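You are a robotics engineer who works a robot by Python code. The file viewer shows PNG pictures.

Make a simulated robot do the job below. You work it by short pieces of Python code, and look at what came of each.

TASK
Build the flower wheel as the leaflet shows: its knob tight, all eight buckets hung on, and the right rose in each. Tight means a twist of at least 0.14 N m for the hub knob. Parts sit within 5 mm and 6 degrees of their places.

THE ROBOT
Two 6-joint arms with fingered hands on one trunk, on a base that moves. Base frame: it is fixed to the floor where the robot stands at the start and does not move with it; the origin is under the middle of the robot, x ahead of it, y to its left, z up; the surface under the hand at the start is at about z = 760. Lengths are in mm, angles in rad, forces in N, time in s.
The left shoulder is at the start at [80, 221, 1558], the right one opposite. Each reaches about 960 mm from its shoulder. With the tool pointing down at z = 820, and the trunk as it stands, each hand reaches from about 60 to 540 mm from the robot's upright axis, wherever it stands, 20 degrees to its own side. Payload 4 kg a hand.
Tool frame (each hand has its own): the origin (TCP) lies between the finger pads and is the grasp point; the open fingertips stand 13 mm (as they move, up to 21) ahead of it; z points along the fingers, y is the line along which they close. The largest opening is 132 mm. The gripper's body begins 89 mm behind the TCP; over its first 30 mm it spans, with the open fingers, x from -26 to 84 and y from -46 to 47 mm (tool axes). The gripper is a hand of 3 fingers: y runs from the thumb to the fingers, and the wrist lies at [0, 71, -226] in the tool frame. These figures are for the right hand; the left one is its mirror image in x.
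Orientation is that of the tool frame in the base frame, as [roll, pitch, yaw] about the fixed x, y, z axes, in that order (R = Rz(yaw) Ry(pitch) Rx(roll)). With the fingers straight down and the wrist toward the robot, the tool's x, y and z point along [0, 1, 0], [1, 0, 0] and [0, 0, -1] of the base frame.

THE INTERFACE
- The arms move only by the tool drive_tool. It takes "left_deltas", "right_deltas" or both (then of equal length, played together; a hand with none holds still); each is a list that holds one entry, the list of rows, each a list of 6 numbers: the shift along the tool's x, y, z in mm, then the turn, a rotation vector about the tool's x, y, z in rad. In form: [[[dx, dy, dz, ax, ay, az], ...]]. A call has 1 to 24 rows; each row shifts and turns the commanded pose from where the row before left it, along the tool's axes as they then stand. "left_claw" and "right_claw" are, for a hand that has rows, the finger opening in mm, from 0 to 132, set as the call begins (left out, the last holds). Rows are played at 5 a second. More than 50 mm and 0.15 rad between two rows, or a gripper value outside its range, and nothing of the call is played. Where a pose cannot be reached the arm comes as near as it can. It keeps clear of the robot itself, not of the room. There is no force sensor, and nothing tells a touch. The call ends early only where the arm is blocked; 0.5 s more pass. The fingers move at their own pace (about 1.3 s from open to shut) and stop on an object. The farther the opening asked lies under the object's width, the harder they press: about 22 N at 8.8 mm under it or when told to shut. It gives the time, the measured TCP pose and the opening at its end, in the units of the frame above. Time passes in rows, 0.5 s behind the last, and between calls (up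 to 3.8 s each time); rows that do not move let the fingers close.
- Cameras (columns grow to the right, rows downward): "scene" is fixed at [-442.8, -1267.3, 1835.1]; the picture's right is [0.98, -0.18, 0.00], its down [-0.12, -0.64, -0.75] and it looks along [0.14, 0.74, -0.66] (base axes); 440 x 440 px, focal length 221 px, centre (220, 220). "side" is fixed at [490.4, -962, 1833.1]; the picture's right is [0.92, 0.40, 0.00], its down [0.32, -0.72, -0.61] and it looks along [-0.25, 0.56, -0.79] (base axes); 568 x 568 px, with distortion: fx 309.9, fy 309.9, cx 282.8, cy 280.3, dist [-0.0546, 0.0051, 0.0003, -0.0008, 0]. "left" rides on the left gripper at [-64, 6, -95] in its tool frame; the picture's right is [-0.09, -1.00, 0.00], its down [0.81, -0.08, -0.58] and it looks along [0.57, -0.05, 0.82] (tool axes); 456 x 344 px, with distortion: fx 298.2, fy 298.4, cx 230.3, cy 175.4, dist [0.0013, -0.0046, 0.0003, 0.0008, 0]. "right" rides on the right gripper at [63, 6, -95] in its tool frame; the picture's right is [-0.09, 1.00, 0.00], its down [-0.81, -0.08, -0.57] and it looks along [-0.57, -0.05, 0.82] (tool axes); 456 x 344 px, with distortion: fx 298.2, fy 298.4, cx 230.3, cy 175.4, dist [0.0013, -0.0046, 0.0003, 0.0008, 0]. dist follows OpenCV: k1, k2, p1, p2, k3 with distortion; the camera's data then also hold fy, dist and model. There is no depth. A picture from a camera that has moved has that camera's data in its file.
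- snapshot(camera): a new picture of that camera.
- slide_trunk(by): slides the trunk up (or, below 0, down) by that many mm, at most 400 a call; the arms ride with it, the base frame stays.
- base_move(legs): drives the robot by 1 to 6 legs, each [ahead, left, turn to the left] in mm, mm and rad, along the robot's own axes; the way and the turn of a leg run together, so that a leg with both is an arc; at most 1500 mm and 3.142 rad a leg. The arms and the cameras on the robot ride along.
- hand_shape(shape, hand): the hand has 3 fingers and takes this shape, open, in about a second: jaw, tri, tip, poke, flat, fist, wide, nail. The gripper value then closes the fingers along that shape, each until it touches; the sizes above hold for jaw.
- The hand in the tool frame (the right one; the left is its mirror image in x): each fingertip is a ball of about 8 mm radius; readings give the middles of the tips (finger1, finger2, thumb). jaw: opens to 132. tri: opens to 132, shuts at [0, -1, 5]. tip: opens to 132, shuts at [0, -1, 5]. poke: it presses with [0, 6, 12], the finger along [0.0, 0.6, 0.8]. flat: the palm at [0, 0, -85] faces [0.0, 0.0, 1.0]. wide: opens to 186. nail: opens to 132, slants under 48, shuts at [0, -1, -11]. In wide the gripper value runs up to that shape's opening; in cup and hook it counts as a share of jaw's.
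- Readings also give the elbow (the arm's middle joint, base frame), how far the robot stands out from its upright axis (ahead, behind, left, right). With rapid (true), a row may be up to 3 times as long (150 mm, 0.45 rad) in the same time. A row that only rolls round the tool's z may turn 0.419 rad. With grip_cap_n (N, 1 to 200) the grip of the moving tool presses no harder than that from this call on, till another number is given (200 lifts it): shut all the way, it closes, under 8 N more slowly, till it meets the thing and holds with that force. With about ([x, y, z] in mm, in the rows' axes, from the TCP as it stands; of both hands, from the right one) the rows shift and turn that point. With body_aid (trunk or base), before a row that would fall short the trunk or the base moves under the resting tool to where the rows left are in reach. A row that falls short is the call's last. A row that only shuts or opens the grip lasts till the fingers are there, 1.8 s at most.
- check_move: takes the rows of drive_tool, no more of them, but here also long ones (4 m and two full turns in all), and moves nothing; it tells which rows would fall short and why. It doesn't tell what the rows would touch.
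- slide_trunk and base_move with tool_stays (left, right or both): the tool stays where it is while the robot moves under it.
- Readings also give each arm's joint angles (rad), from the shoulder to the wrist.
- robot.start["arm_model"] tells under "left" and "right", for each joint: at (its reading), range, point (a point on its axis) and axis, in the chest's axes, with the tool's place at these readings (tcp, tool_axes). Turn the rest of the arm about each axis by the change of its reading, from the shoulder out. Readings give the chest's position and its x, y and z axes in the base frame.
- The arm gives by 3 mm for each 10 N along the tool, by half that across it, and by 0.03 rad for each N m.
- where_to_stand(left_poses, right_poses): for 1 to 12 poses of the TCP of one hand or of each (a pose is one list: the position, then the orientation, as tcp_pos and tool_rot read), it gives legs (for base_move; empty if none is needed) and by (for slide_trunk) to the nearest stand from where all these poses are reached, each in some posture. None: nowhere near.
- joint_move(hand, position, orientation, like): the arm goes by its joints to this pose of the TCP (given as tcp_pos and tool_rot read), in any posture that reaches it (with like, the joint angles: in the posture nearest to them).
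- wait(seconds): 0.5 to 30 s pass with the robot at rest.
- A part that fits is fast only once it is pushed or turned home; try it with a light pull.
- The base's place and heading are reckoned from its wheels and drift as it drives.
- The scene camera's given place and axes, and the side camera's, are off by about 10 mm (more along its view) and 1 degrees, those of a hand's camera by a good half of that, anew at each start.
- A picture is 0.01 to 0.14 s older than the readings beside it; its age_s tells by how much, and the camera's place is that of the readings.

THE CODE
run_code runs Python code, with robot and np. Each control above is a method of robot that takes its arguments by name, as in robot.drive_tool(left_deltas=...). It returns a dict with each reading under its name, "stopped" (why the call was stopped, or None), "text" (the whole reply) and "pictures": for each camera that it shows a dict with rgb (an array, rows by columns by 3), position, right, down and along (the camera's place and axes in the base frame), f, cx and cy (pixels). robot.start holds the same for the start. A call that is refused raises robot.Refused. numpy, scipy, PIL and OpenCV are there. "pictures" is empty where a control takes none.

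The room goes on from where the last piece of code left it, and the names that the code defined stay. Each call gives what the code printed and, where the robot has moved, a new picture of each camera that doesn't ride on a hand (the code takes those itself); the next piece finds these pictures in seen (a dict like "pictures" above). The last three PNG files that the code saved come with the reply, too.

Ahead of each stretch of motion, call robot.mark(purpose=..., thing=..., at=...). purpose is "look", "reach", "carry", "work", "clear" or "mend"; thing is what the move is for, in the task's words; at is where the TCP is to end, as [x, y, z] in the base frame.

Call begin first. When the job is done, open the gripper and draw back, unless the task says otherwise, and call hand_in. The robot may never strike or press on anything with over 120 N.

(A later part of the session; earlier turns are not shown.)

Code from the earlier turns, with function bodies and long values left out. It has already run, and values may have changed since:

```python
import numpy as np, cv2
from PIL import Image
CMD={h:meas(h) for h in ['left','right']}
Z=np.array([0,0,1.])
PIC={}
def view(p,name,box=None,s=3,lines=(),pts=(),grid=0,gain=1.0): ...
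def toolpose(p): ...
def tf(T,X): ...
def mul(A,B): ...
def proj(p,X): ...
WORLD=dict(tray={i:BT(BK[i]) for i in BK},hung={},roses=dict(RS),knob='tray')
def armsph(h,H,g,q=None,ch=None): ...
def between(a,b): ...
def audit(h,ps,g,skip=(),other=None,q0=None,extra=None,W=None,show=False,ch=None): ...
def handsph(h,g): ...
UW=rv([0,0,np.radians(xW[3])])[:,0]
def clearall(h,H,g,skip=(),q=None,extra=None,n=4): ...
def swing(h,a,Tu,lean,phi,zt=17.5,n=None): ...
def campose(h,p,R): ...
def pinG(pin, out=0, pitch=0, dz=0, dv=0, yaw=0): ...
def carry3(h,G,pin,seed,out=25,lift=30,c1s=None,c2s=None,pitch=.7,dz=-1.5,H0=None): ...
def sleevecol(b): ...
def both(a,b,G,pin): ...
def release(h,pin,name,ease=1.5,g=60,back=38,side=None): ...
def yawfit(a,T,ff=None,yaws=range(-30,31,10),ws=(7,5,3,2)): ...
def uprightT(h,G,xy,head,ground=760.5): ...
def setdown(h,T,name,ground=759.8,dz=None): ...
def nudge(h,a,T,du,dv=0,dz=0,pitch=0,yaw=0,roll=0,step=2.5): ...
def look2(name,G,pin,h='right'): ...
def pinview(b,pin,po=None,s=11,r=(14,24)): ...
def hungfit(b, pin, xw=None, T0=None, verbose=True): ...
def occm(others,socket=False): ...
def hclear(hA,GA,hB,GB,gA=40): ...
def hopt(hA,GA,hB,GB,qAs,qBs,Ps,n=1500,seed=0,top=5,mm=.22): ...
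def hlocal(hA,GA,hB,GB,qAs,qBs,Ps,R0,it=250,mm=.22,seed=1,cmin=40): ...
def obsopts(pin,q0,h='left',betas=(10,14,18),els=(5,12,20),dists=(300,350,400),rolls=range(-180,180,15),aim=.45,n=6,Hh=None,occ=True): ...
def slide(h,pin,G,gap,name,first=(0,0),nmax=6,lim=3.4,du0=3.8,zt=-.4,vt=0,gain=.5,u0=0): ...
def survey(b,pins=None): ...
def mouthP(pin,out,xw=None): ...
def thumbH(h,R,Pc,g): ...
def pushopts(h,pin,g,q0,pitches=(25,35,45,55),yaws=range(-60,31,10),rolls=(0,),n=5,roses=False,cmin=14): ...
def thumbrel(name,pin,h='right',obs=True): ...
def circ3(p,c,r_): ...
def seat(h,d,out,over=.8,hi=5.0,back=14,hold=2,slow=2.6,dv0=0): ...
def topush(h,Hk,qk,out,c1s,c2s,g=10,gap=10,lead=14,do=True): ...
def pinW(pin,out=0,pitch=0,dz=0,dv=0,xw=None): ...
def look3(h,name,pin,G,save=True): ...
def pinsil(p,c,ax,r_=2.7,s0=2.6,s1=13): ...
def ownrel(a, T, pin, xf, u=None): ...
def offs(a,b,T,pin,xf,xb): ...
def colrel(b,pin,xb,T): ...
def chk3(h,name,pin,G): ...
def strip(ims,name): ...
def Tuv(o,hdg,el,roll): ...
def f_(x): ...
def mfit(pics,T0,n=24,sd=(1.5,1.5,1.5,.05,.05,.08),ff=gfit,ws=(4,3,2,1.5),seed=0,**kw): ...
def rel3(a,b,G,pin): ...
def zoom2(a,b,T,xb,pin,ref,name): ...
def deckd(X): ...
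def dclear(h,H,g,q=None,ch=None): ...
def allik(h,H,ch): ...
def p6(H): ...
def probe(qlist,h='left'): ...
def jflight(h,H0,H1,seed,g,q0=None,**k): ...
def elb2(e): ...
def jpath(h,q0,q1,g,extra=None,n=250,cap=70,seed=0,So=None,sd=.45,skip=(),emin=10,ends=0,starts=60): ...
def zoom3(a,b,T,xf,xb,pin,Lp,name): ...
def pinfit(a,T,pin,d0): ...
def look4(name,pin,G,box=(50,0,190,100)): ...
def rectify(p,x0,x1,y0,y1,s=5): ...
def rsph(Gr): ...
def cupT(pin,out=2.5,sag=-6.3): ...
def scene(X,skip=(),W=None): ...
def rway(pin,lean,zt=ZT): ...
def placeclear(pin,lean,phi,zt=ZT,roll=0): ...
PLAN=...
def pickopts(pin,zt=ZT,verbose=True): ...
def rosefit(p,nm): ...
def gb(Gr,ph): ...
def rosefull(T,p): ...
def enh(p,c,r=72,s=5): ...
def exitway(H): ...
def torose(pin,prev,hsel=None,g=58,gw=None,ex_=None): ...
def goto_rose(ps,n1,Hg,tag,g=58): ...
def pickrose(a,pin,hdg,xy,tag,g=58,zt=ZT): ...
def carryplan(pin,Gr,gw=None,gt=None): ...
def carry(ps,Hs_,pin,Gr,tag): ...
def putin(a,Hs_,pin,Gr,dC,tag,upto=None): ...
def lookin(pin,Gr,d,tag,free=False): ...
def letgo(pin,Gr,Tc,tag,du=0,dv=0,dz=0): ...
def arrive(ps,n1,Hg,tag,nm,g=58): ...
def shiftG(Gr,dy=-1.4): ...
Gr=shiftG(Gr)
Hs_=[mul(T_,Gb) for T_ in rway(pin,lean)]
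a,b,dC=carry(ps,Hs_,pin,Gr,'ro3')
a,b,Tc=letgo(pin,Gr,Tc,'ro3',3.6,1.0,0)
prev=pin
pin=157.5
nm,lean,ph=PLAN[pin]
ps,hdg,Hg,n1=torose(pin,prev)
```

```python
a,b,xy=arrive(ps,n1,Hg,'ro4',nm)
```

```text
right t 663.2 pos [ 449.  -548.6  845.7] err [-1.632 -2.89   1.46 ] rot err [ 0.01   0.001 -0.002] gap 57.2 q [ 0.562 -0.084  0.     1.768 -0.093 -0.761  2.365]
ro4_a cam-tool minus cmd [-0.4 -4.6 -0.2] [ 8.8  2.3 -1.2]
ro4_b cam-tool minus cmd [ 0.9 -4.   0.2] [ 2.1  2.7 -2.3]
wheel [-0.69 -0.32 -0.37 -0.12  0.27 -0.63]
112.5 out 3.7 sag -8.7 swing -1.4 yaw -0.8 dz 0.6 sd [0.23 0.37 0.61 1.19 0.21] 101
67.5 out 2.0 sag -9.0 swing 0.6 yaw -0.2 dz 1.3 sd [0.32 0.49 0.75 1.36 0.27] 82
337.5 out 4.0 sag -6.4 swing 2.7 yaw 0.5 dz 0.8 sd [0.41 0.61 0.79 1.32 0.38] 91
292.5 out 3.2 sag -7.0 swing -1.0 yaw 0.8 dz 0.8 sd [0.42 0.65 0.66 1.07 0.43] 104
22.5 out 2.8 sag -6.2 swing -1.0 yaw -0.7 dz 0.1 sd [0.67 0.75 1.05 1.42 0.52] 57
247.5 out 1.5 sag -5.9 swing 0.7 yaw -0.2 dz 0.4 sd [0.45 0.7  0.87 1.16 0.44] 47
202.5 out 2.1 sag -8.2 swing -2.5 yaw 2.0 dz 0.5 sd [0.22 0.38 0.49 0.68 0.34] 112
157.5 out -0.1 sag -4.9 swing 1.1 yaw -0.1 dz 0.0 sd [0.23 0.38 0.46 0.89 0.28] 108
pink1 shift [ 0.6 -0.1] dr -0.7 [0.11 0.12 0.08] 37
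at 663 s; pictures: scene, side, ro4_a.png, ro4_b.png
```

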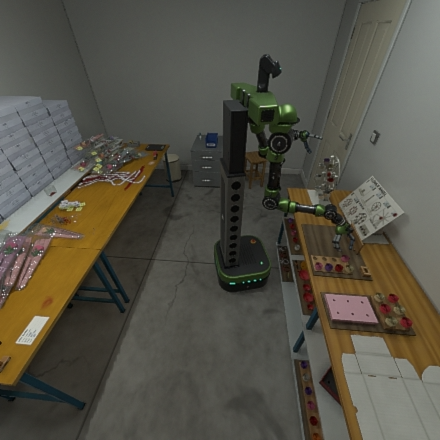

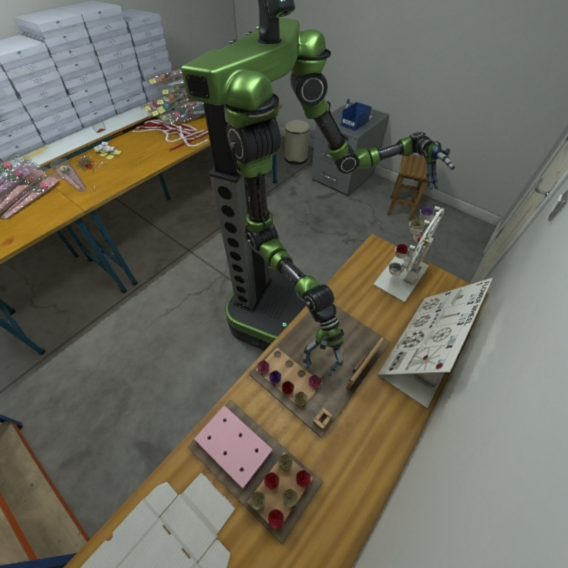

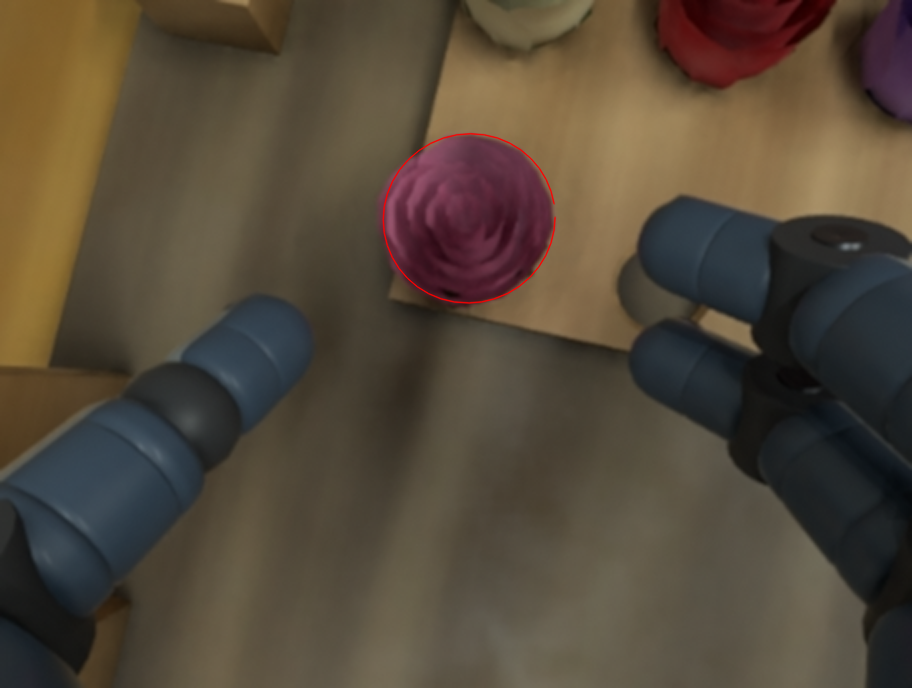

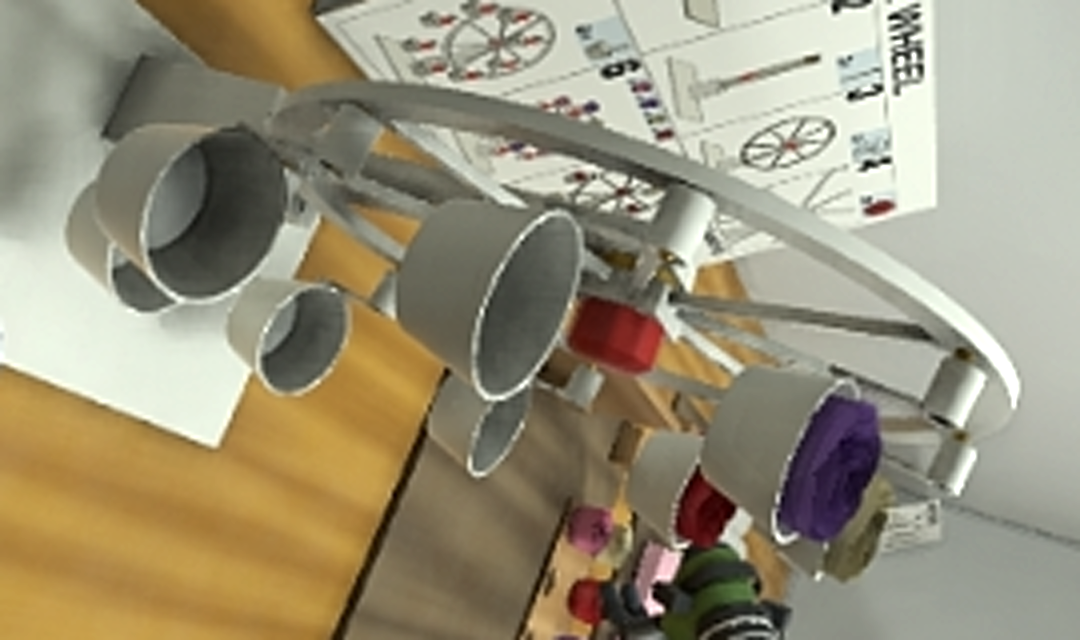

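```python
Gr,a3=pickrose(a,pin,hdg,xy,'ro4')
Gr=shiftG(Gr,-1.0)
ps,Gb,Hs_=carryplan(pin,Gr)
for H in Hs_: print(round(between(armsph('right',H,38),armsph('left',CMD['left'],132))),clearall('right',H,38,skip=('h157.5',),n=2))
```

```text
clear 13.9
ro4_c cam-tool minus cmd [-1.8 -1.9  0.8] [ 4.1  0.5 -4.2]
pink1 shift [-0.   0.7] dr -0.2 [0.08 0.09 0.06] 34
left to go [ 0.7 -1.9 -1.1]
right t 666.2 pos [ 450.6 -578.2  800.7] err [-1.499 -1.255 -0.386] rot err [ 0.003  0.002 -0.004] gap 37.9 q [ 0.625 -0.033  0.     1.583 -0.033 -0.611  2.281]
ro4_d cam-tool minus cmd [-2.1 -2.2 -0.3] [ 4.9  1.8 -2.4]
pink1 shift [1.2 1. ] dr 0.2 [0.12 0.08 0.07] 25
rose in tool [-19.   -0.8  28.1] plan [-19.5   1.   28.6]
[(array([ -0., 120.,  40.]), array([-100., -250.,  -50.]), np.float64(60.1), 808, np.float64(0.13), 38), (array([ -0., 120.,  40.]), array([-100., -150.,  -50.]), np.float64(59.0), 808, np.float64(0.14), 41)]
right n 19 ikerr 0.000 margin 0.15 step 0.19 clear 42 h157.5 @18 hands 119 elbow 38 q [-0.94  0.52  1.5  -0.64 -1.19  2.85]
elb2 38
119 [('h112.5', 61.9, [12.0, 27.0, 4.0]), ('r112.5', 63.7, [12.0, 27.0, 4.0])]
110 [('h112.5', 38.1, [12.0, 27.0, 4.0]), ('r112.5', 39.5, [12.0, 27.0, 4.0])]
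98 [('h112.5', 22.8, [12.0, 27.0, 4.0]), ('r112.5', 24.9, [12.0, 27.0, 4.0])]
90 [('h112.5', 15.3, [12.0, 39.0, -17.0]), ('r112.5', 16.6, [12.0, 39.0, -17.0])]
89 [('h112.5', 13.6, [12.0, 39.0, -17.0]), ('r112.5', 15.4, [12.0, 39.0, -17.0])]
91 [('h112.5', 14.5, [12.0, 39.0, -17.0]), ('r112.5', 17.6, [12.0, 39.0, -17.0])]
at 666 s; pictures: scene, side, ro4_d.png
```

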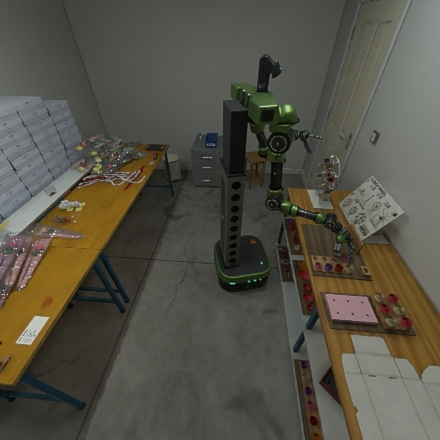

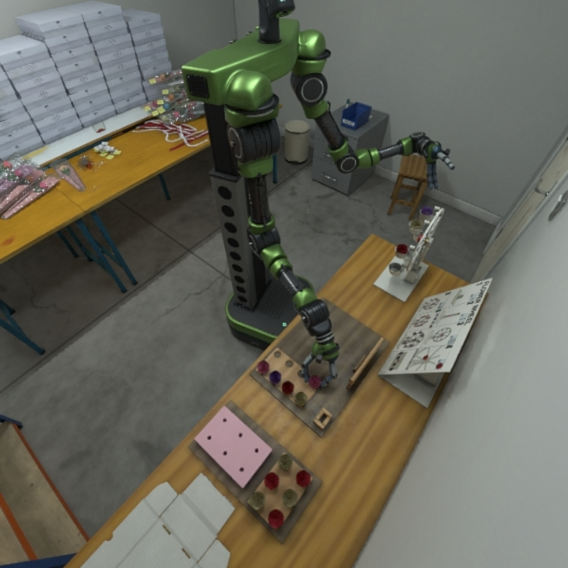

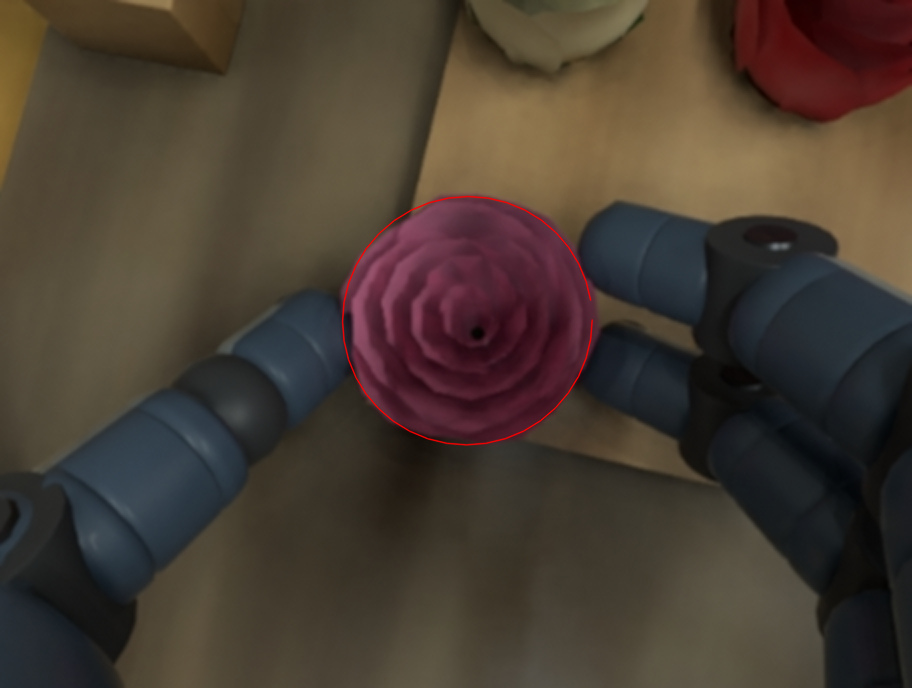

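```python
Gr=shiftG(Gr,1.3); Gb=gb(Gr,ph); Hs_=[mul(T_,Gb) for T_ in rway(pin,lean)]
a,b,dC=carry(ps,Hs_,pin,Gr,'ro4')
```

```text
right t 671.3 pos [ 574.2  183.6 1051.1] err [0.307 0.234 1.565] rot err [-0.001  0.003 -0.004] gap 37.7 q [-0.942  0.518  0.     1.515 -0.644 -1.213  2.848]
ro4_f cam-tool minus cmd [ 0.2 -1.3  3.1] [-1.1  3.1 -3.9]
ro4_g cam-tool minus cmd [ 0.7 -3.8  0.1] [ 1.9  2.7 -2.3]
fit [ 0.722  1.979  2.434  0.026 -0.043  0.01 ] 
 sd [0.278 0.113 0.389 0.006 0.004 0.011] [('ro4_f', 91, 0.35)]
cup rim by right cam [-0.3  1.8  2.4]
at 671 s; pictures: scene, side, ro4_f.png, ro4_g.png
```

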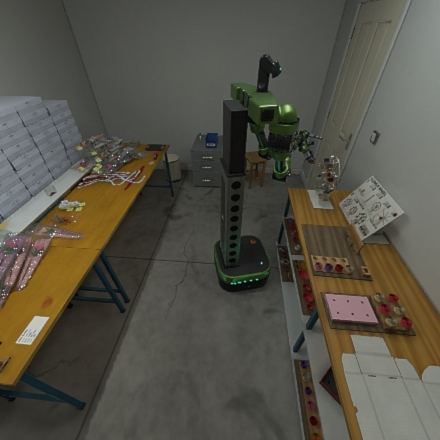

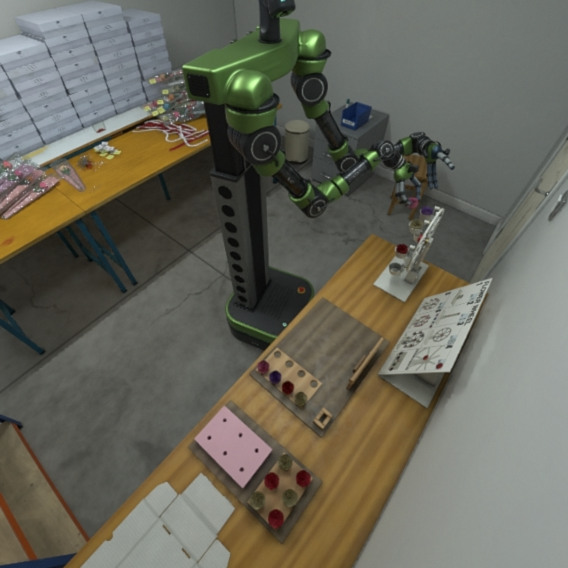

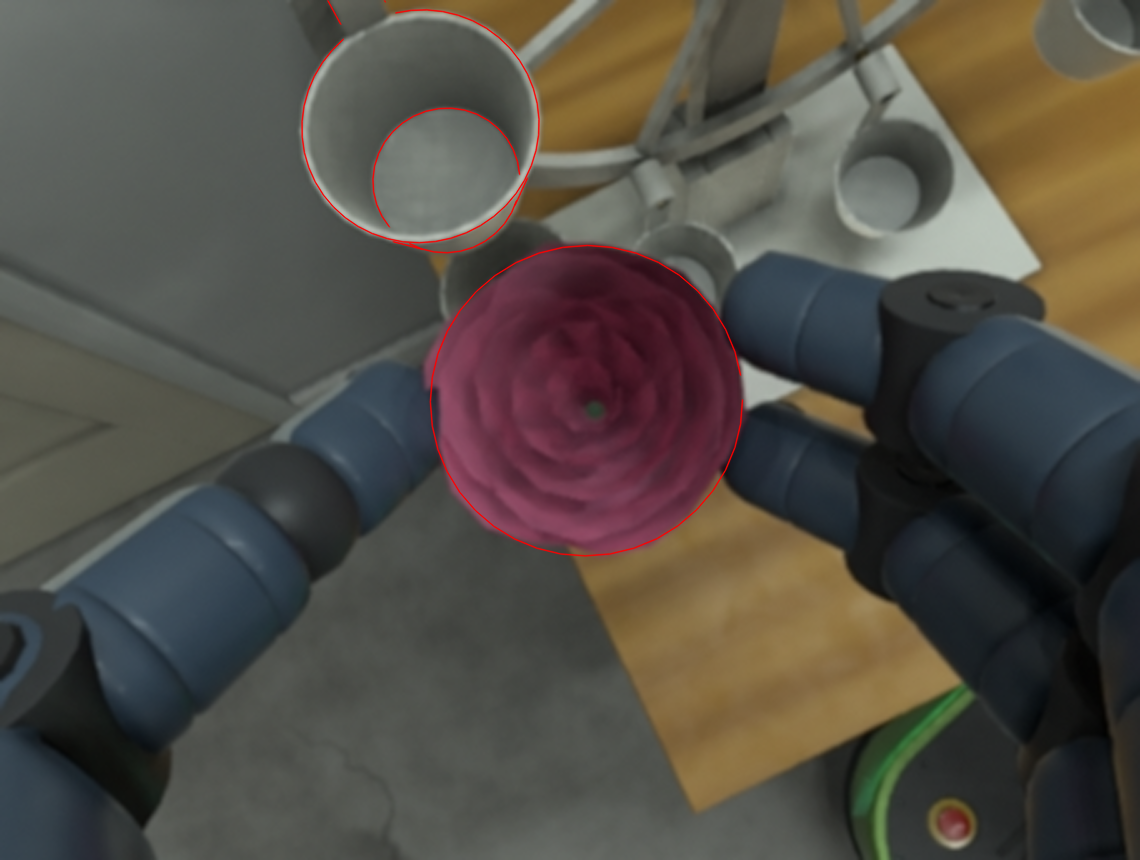

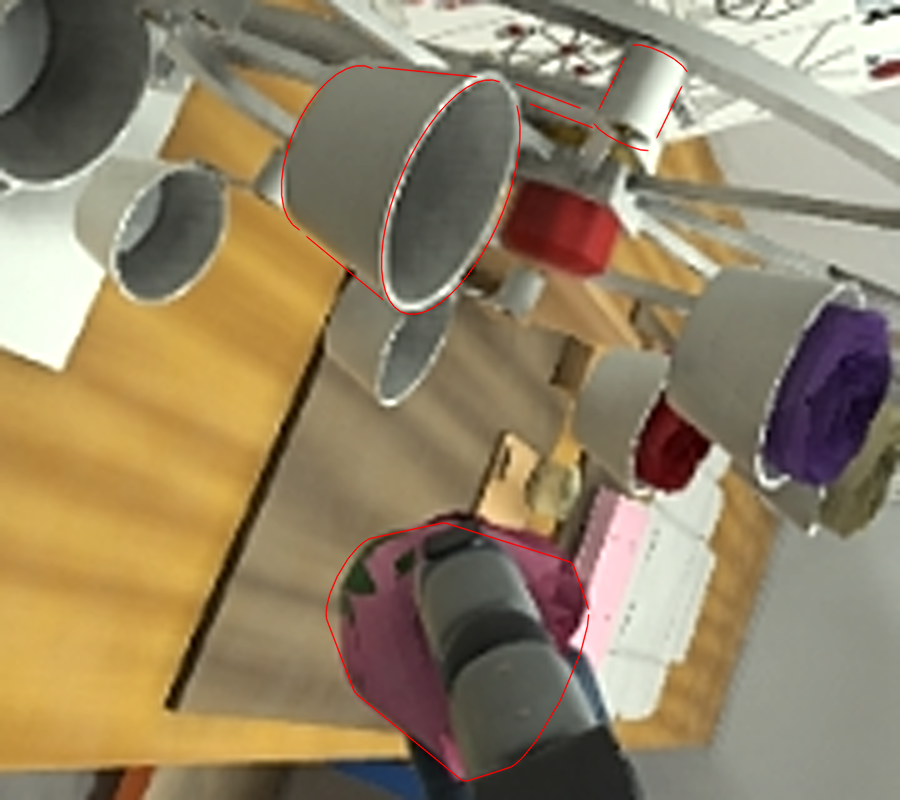

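```python
Hs_=[(H[0]+Z*1.0,H[1]) for H in Hs_]; Hs_[-1]=(Hs_[-1][0]+UW*1.0,Hs_[-1][1])
a,b,Tc=putin(a,Hs_,pin,Gr,dC+UW*.5,'ro4')
```

```text
right n 9 ikerr 0.000 margin 0.17 step 0.03 clear 9 wheel @8 hands 89 elbow 118 q [-0.81  0.59  1.33 -0.57 -1.04  2.81]
right t 674.1 pos [ 649.1  165.7 1030.8] err [-0.268 -1.025  2.513] rot err [-0.    -0.001 -0.002] gap 37.7 q [-0.82   0.586  0.     1.332 -0.581 -1.044  2.819]
ro4_l cam-tool minus cmd [-0.5 -2.4  2.2] [ 0.8  0.6 -1.5]
ro4_lb cam-tool minus cmd [ 1.2 -2.1  1.1] [ 1.8  2.  -1. ]
rose in cup frame [-0.8 -1.1 15.6]
at 674 s; pictures: scene, side, ro4_l.png, ro4_lb.png
```

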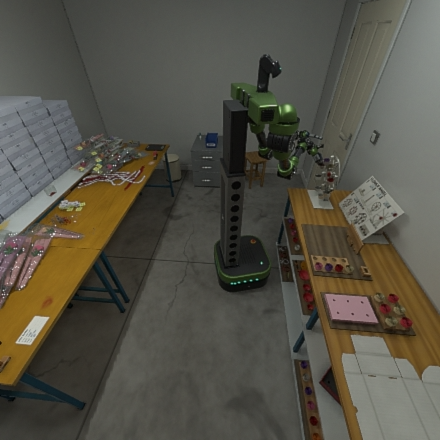

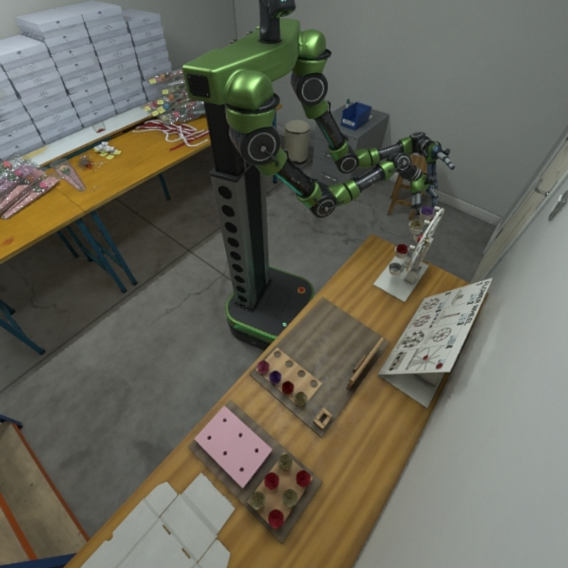

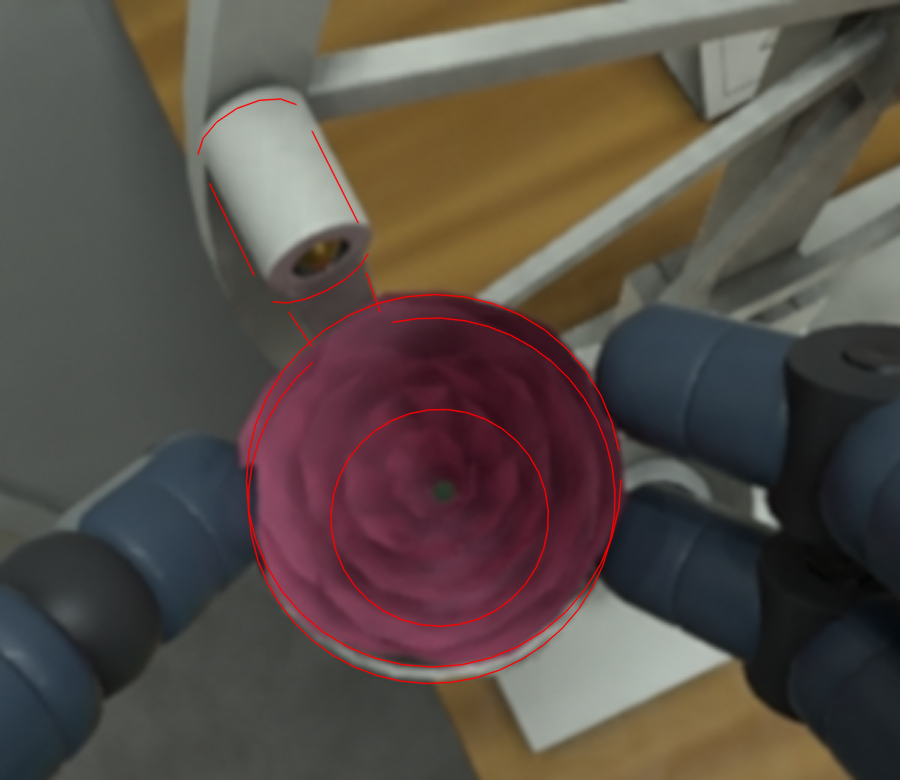

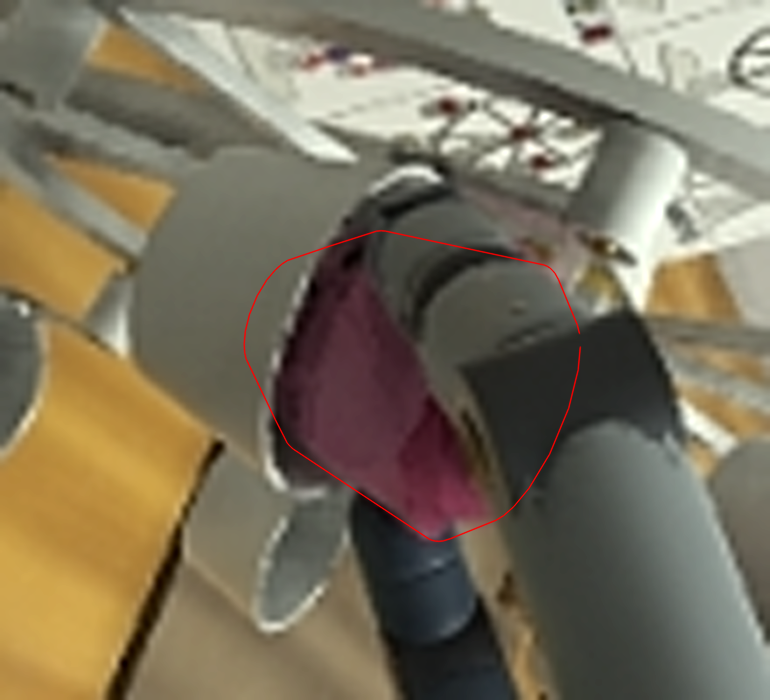

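```python
print(clearall('right',toolpose(a),52,skip=('h157.5',),n=3))
a,b,Tc=letgo(pin,Gr,Tc,'ro4')
```

```text
[('h112.5', 12.0, [12.0, 41.0, -10.0]), ('r112.5', 15.9, [12.0, 44.0, -17.0]), ('wheel', 27.1, [0.0, -34.0, 4.0])]
right t 675.2 pos [ 649.1  165.6 1030.9] err [-0.268 -1.125  2.613] rot err [-0.    -0.001 -0.002] gap 51.0 q [-0.82   0.586  0.     1.332 -0.581 -1.044  2.819]
ro4_n cam-tool minus cmd [-0.5 -2.5  2.2] [ 0.8  0.6 -1.6]
ro4_nb cam-tool minus cmd [ 1.2 -2.1  1.1] [ 1.8  2.  -1. ]
at 675 s; pictures: scene, side, ro4_n.png, ro4_nb.png
```

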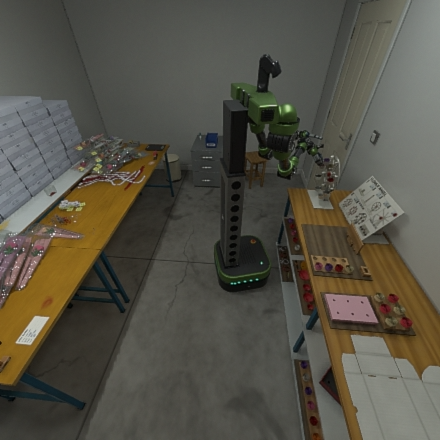

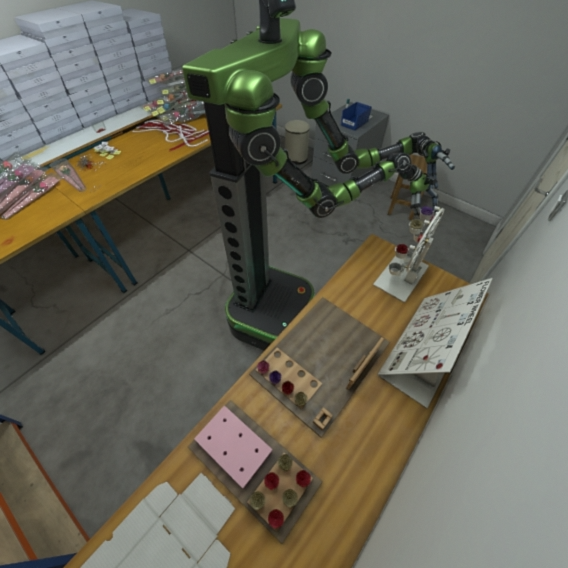

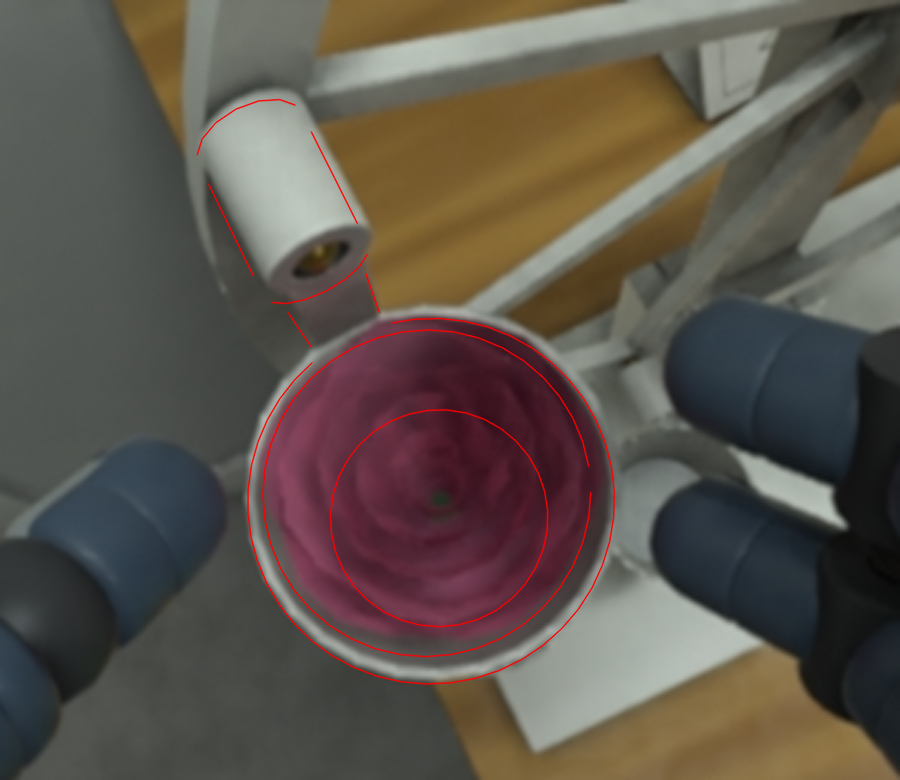

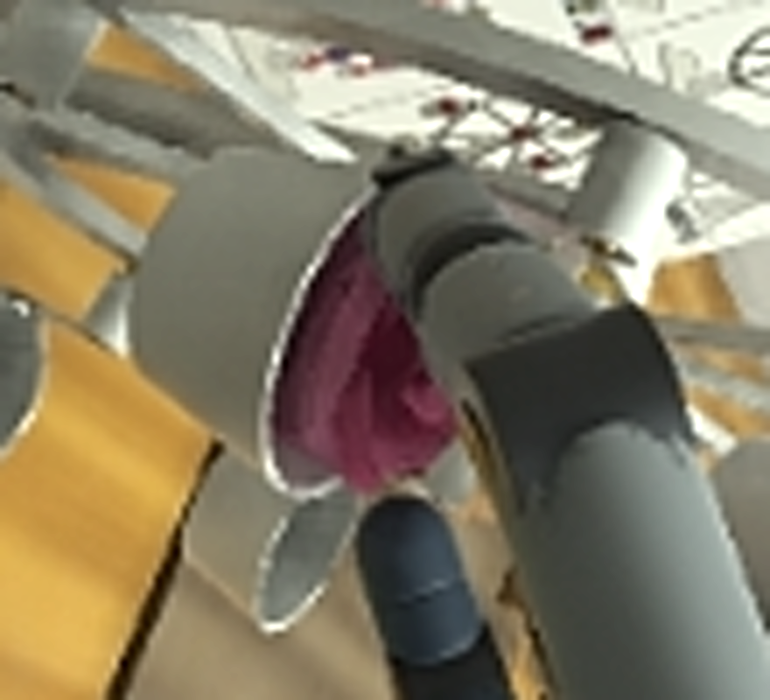

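```python
prev=pin; pin=202.5; nm,lean,ph=PLAN[pin]
ps,hdg,Hg,n1=torose(pin,prev)
Q=audit('right',ps[:8],52,show=True)
```

```text
red2 5.12 (-30, 8.2) [ 1.24  0.16  1.38  0.9  -1.63  0.63] -> [-0.72  0.44  1.31 -0.11 -0.79  2.32]
red2 5.22 (-20, 15.2) [ 1.26  0.23  1.28  0.87 -1.76  0.49] -> [-0.72  0.44  1.31 -0.11 -0.79  2.32]
red2 5.65 (-110, -15.0) [ 0.78  0.01  1.55 -0.23 -0.69  2.59] -> [-0.72  0.44  1.31 -0.11 -0.79  2.32]
[(array([ -40., -250.,  -50.]), array([-0., 40., 40.]), np.float64(41.7), 868, np.float64(0.17), 30), (array([ -40., -150.,    0.]), array([ -0., 120.,  40.]), np.float64(40.3), 868, np.float64(0.16), 26)]
right n 4 ikerr 0.000 margin 0.14 step 0.03 clear 22 h112.5 @0 hands 93 elbow 120 q [-0.92  0.54  1.44 -0.63 -1.15  2.86]
right n 21 ikerr 0.000 margin 0.21 step 0.17 clear 15 purple2 @20 hands 125 elbow 25 q [ 1.29  0.08  1.6   0.91 -1.76  0.72]
elb2 31
0 [ 636.  172. 1034.] [-0.84  0.58  1.35 -0.59 -1.07  2.83] 13 r157.5 93 142
1 [ 622.  177. 1036.] [-0.86  0.57  1.38 -0.6  -1.09  2.84] 19 r157.5 100 135
2 [ 607.  182. 1038.] [-0.89  0.55  1.41 -0.62 -1.12  2.85] 28 r157.5 102 127
3 [ 592.  186. 1039.] [-0.92  0.54  1.44 -0.63 -1.15  2.86] 38 h157.5 102 120
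4 [ 581.  162. 1034.] [-0.9   0.46  1.56 -0.58 -1.17  2.79] 31 h157.5 126 112
5 [ 565.  121. 1025.] [-0.86  0.35  1.72 -0.5  -1.2   2.68] 37 h157.5 167 102
6 [ 549.   80. 1016.] [-0.82  0.24  1.85 -0.43 -1.23  2.58] 54 h112.5 209 95
7 [ 535.   39. 1008.] [-0.77  0.14  1.97 -0.36 -1.26  2.48] 60 h22.5 252 91
right n 8 ikerr 0.000 margin 0.14 step 0.16 clear 13 r157.5 @0 hands 93 elbow 91 q [-0.77  0.14  1.97 -0.36 -1.26  2.48]
at 675 s; pictures: none, as the robot has not moved
```

```python
a,b,xy=arrive(ps,n1,Hg,'ro5',nm)
```

```text
right t 682.3 pos [ 342.5 -621.   842.4] err [-2.063 -0.902 -3.737] rot err [ 0.004  0.001 -0.003] gap 57.3 q [ 1.295  0.073  0.     1.606  0.913 -1.763  0.714]
ro5_a cam-tool minus cmd [ 0.2 -1.6 -1.8] [ 4.  -0.2 -2.1]
ro5_b cam-tool minus cmd [-0.8 -3.9  0.5] [ 4.6  1.2 -0.7]
wheel [-1.82  0.83 -0.66  0.02  0.15 -0.67]
112.5 out 3.3 sag -8.4 swing -2.4 yaw -0.5 dz 0.8 sd [0.26 0.37 0.65 1.23 0.22] 95
67.5 out 2.1 sag -8.9 swing 1.0 yaw -0.1 dz 1.1 sd [0.31 0.49 0.7  1.36 0.25] 86
337.5 out 5.1 sag -7.8 swing 2.4 yaw 0.9 dz 0.8 sd [0.39 0.59 0.92 1.26 0.38] 89
292.5 out 2.5 sag -6.6 swing -0.3 yaw 0.2 dz 0.6 sd [0.42 0.67 0.67 1.06 0.43] 107
22.5 out 4.3 sag -8.0 swing 1.2 yaw -0.5 dz -0.0 sd [0.63 0.76 0.88 1.41 0.51] 61
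247.5 out 1.0 sag -5.5 swing 0.6 yaw -0.7 dz 0.5 sd [0.47 0.73 0.86 1.17 0.43] 51
202.5 out 1.9 sag -8.2 swing -2.4 yaw 2.5 dz 0.8 sd [0.24 0.38 0.49 0.69 0.39] 114
157.5 out -0.5 sag -4.8 swing 1.5 yaw 1.1 dz 0.3 sd [0.21 0.37 0.5  0.87 0.25] 106
red2 shift [0.7 1.1] dr -0.2 [0.12 0.12 0.09] 38
at 682 s; pictures: scene, side, ro5_a.png, ro5_b.png
```

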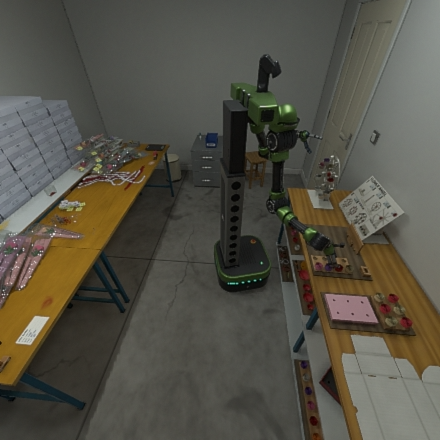

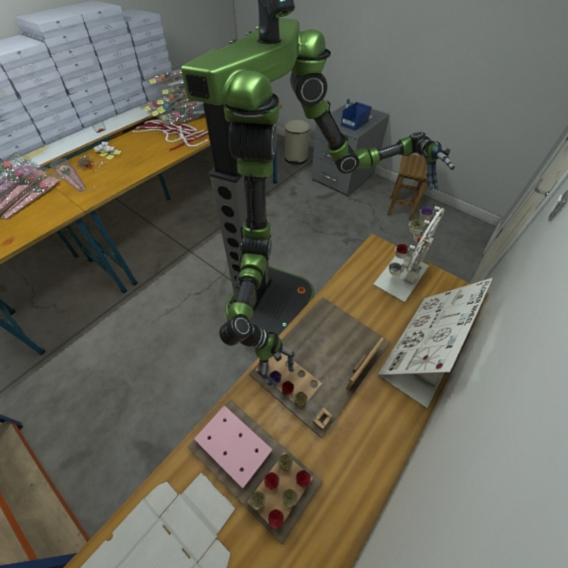

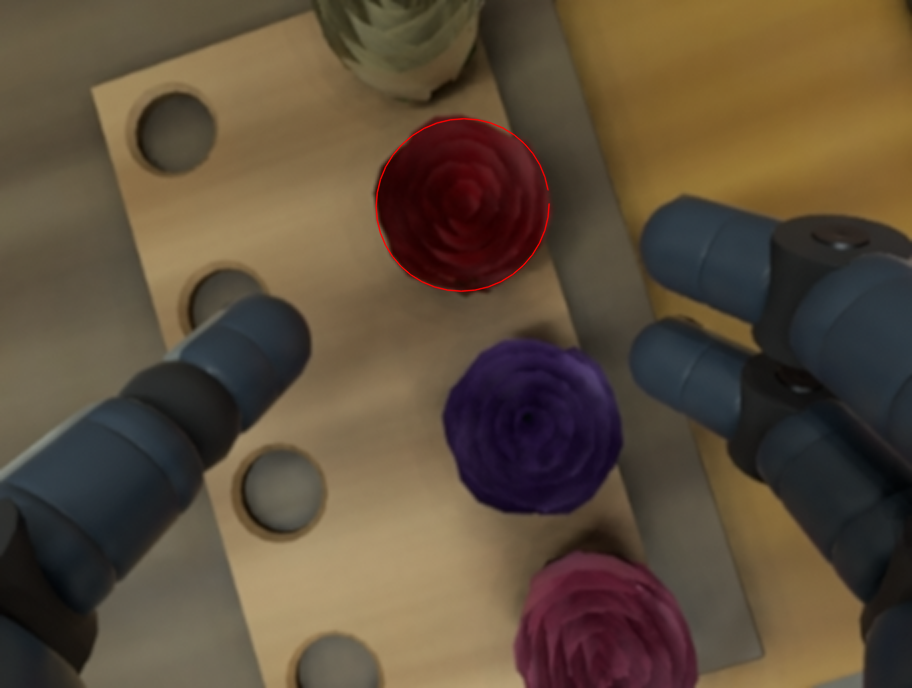

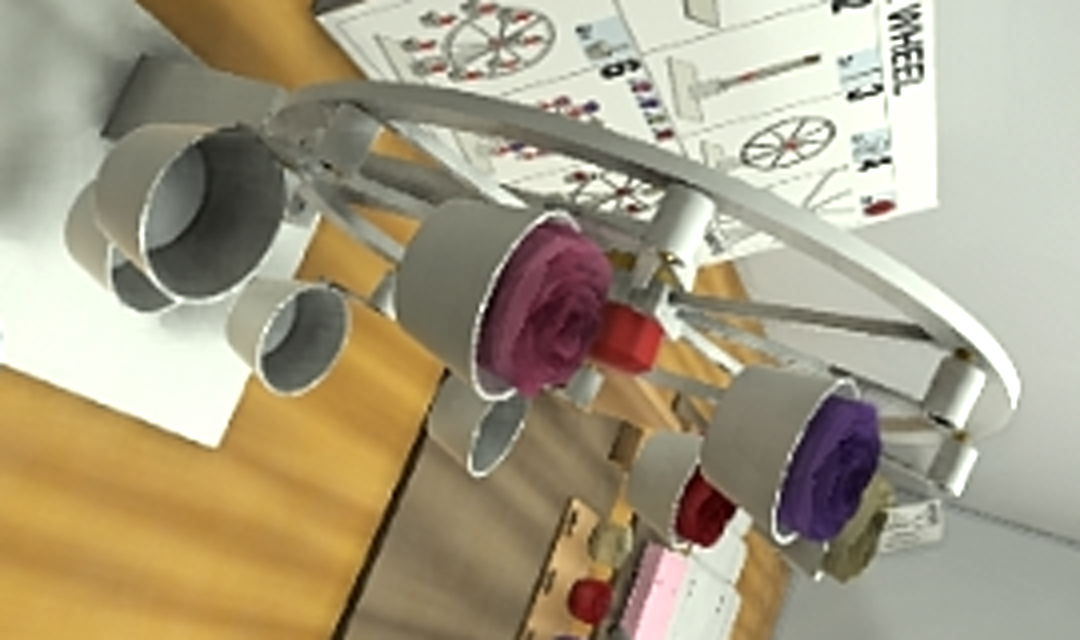

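```python
ims=[]
for k in ('ro1_g','ro3_b','ro5_b'):
    p=PIC[k]; uv=proj(p,tf(WORLD['hung'][337.5],(15,0,35))); ims.append(view(p,None,box=(uv[0]-30,uv[1]-25,uv[0]+30,uv[1]+25),s=8,gain=1.4)[:390,:470])
Image.fromarray(np.hstack(ims)).save('ro5_cmp.png')
```

```text
at 682 s; pictures: ro5_cmp.png
```

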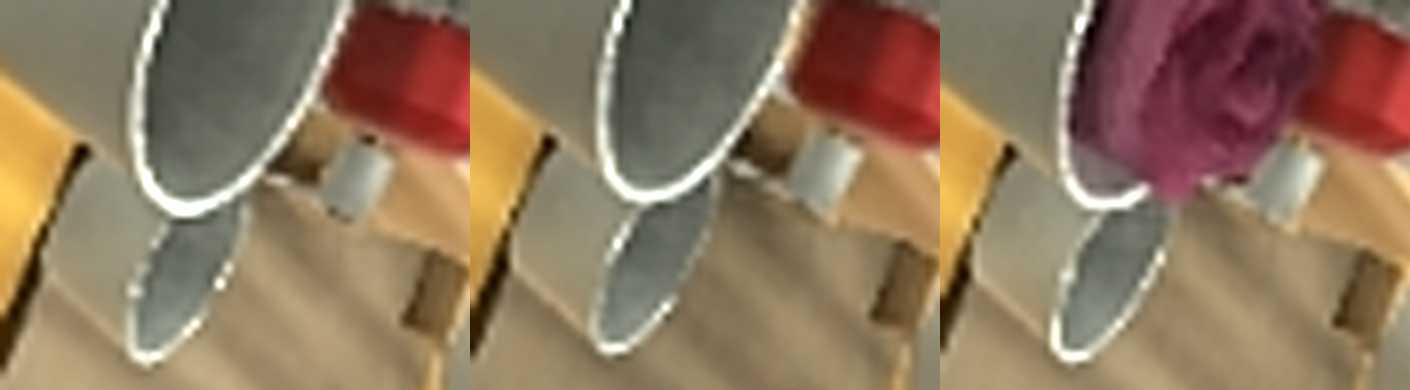

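```python
Gr,a3=pickrose(a,pin,hdg,xy,'ro5')
ps,Gb,Hs_=carryplan(pin,Gr)
for H in Hs_: print(round(between(armsph('right',H,38),armsph('left',CMD['left'],132))),clearall('right',H,38,skip=('h202.5',),extra=rsph(Gr),n=2))
```

```text
clear 8.1
ro5_c cam-tool minus cmd [-3.5 -0.7 -3.2] [ 7.   1.2 -5. ]
red2 shift [-0.5  0.9] dr 0.0 [0.09 0.08 0.06] 32
left to go [ 2.5 -1.2  1.4]
right t 685.0 pos [ 371.4 -633.5  801. ] err [-3.095  0.762 -3.297] rot err [ 0.008  0.    -0.005] gap 38.1 q [ 1.241  0.138  0.     1.405  0.901 -1.635  0.639]
ro5_d cam-tool minus cmd [-3.1 -0.4 -2.2] [ 7.   1.4 -3.8]
red2 shift [-0.5  2.5] dr 0.5 [0.1  0.1  0.07] 22
rose in tool [-18.3  -0.1  30.1] plan [-18.2   1.   29.6]
[(array([  0., 220.,  40.]), array([ -40., -250.,  -50.]), np.float64(45.7), 850, np.float64(0.15), 23), (array([  0., 220.,  40.]), array([ -40., -150.,    0.]), np.float64(47.3), 851, np.float64(0.15), 22)]
right n 20 ikerr 0.000 margin 0.33 step 0.16 clear 31 purple2 @0 hands 126 elbow 19 q [-0.84  0.35  1.51 -0.23 -0.91  2.46]
elb2 23
125 [('h157.5', 48.0, [14.0, 4.0, 10.0]), ('r157.5', 55.0, [14.0, 4.0, 10.0])]
119 [('h157.5', 27.0, [14.0, 4.0, 10.0]), ('r157.5', 35.9, [14.0, 4.0, 10.0])]
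118 [('h157.5', 20.6, [12.0, 35.0, -10.0]), ('r157.5', 27.6, [14.0, 4.0, 10.0])]
120 [('wheel', 15.7, [8.0, 4.0, 17.0]), ('h157.5', 17.2, [12.0, 39.0, -17.0])]
123 [('wheel', 9.0, [14.0, 4.0, 10.0]), ('r157.5', 16.9, [66.0, -2.0, -103.0])]
124 [('wheel', 8.9, [14.0, 4.0, 10.0]), ('r157.5', 10.1, [66.0, -2.0, -103.0])]
at 685 s; pictures: scene, side, ro5_d.png
```

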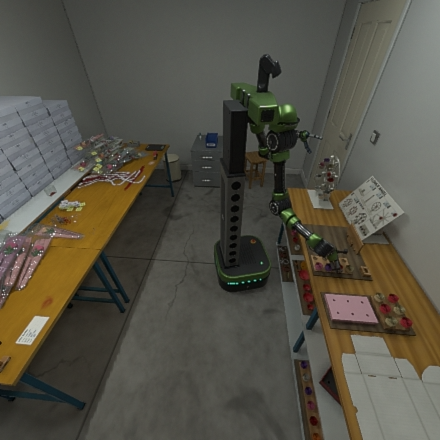

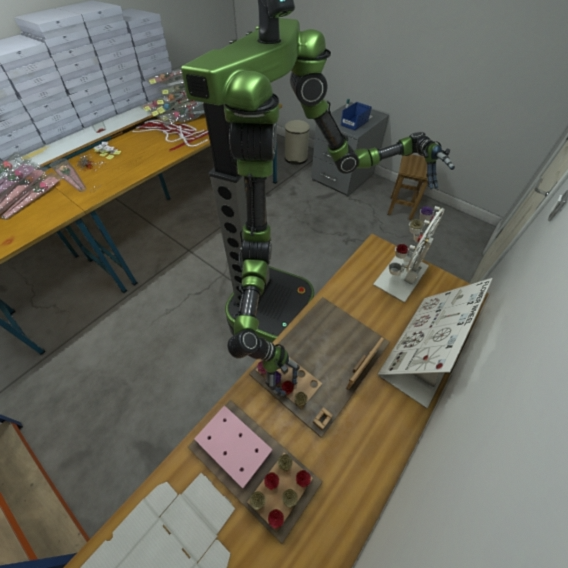

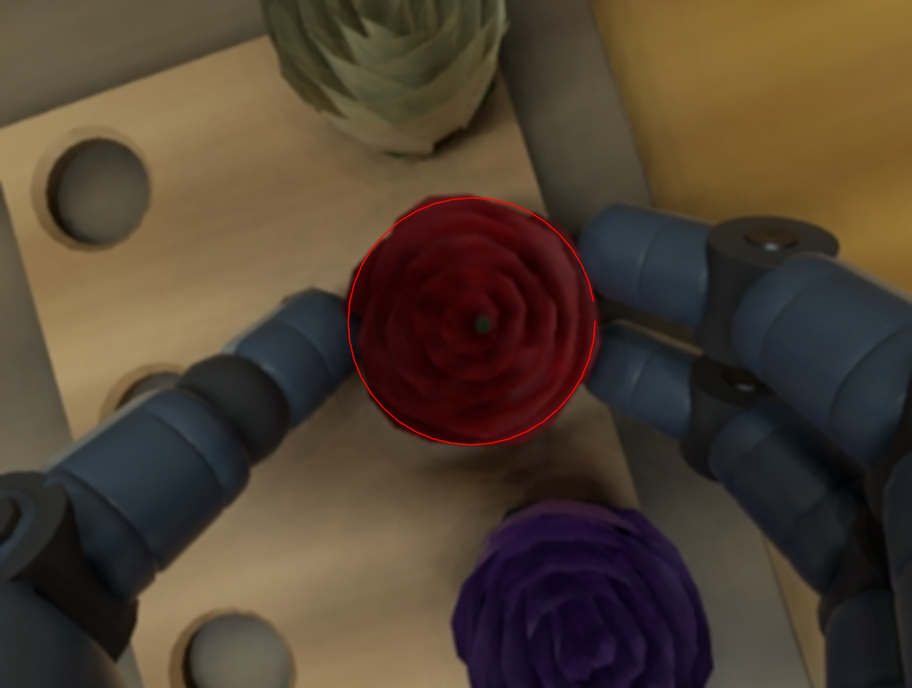

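```python
Gr=shiftG(Gr,.7); Gb=gb(Gr,ph); Hs_=[mul(T_,Gb) for T_ in rway(pin,lean)]
a,b,dC=carry(ps,Hs_,pin,Gr,'ro5')
H=toolpose(a); S=handsph('right',38); t_=np.linspace(0,2*np.pi,30)
def sphc(p,H,S):
    out=[]
    for s_ in S:
        c=tf(H,s_[:3]); d=c-p['position']; d/=np.linalg.norm(d); e1=np.cross(d,Z); e1/=np.linalg.norm(e1); e2=np.cross(d,e1); out.append(c+s_[3]*(np.cos(t_)[:,None]*e1+np.sin(t_)[:,None]*e2))
    return out
view(b,'ro5_h.png',s=3,lines=sphc(b,H,S[S[:,0]>40]))
```

```text
right t 690.2 pos [576.9 184.1 952.9] err [0.841 0.407 1.343] rot err [ 0.003  0.    -0.009] gap 38.2 q [-0.853  0.344  0.     1.518 -0.244 -0.918  2.477]
ro5_f cam-tool minus cmd [1.4 0.5 0.3] [ 3.6 -0.3 -4.9]
ro5_g cam-tool minus cmd [ 1.3 -4.   0.5] [3.4 2.1 0.1]
fit [ 1.242 -0.172 -0.419 -0.096 -0.035  0.   ] 
 sd [0.27  0.094 0.472 0.006 0.008 0.03 ] [('ro5_f', 74, 0.29)]
cup rim by right cam [ 0.9  1.2 -0.5]
at 690 s; pictures: scene, side, ro5_f.png, ro5_g.png, ro5_h.png
```

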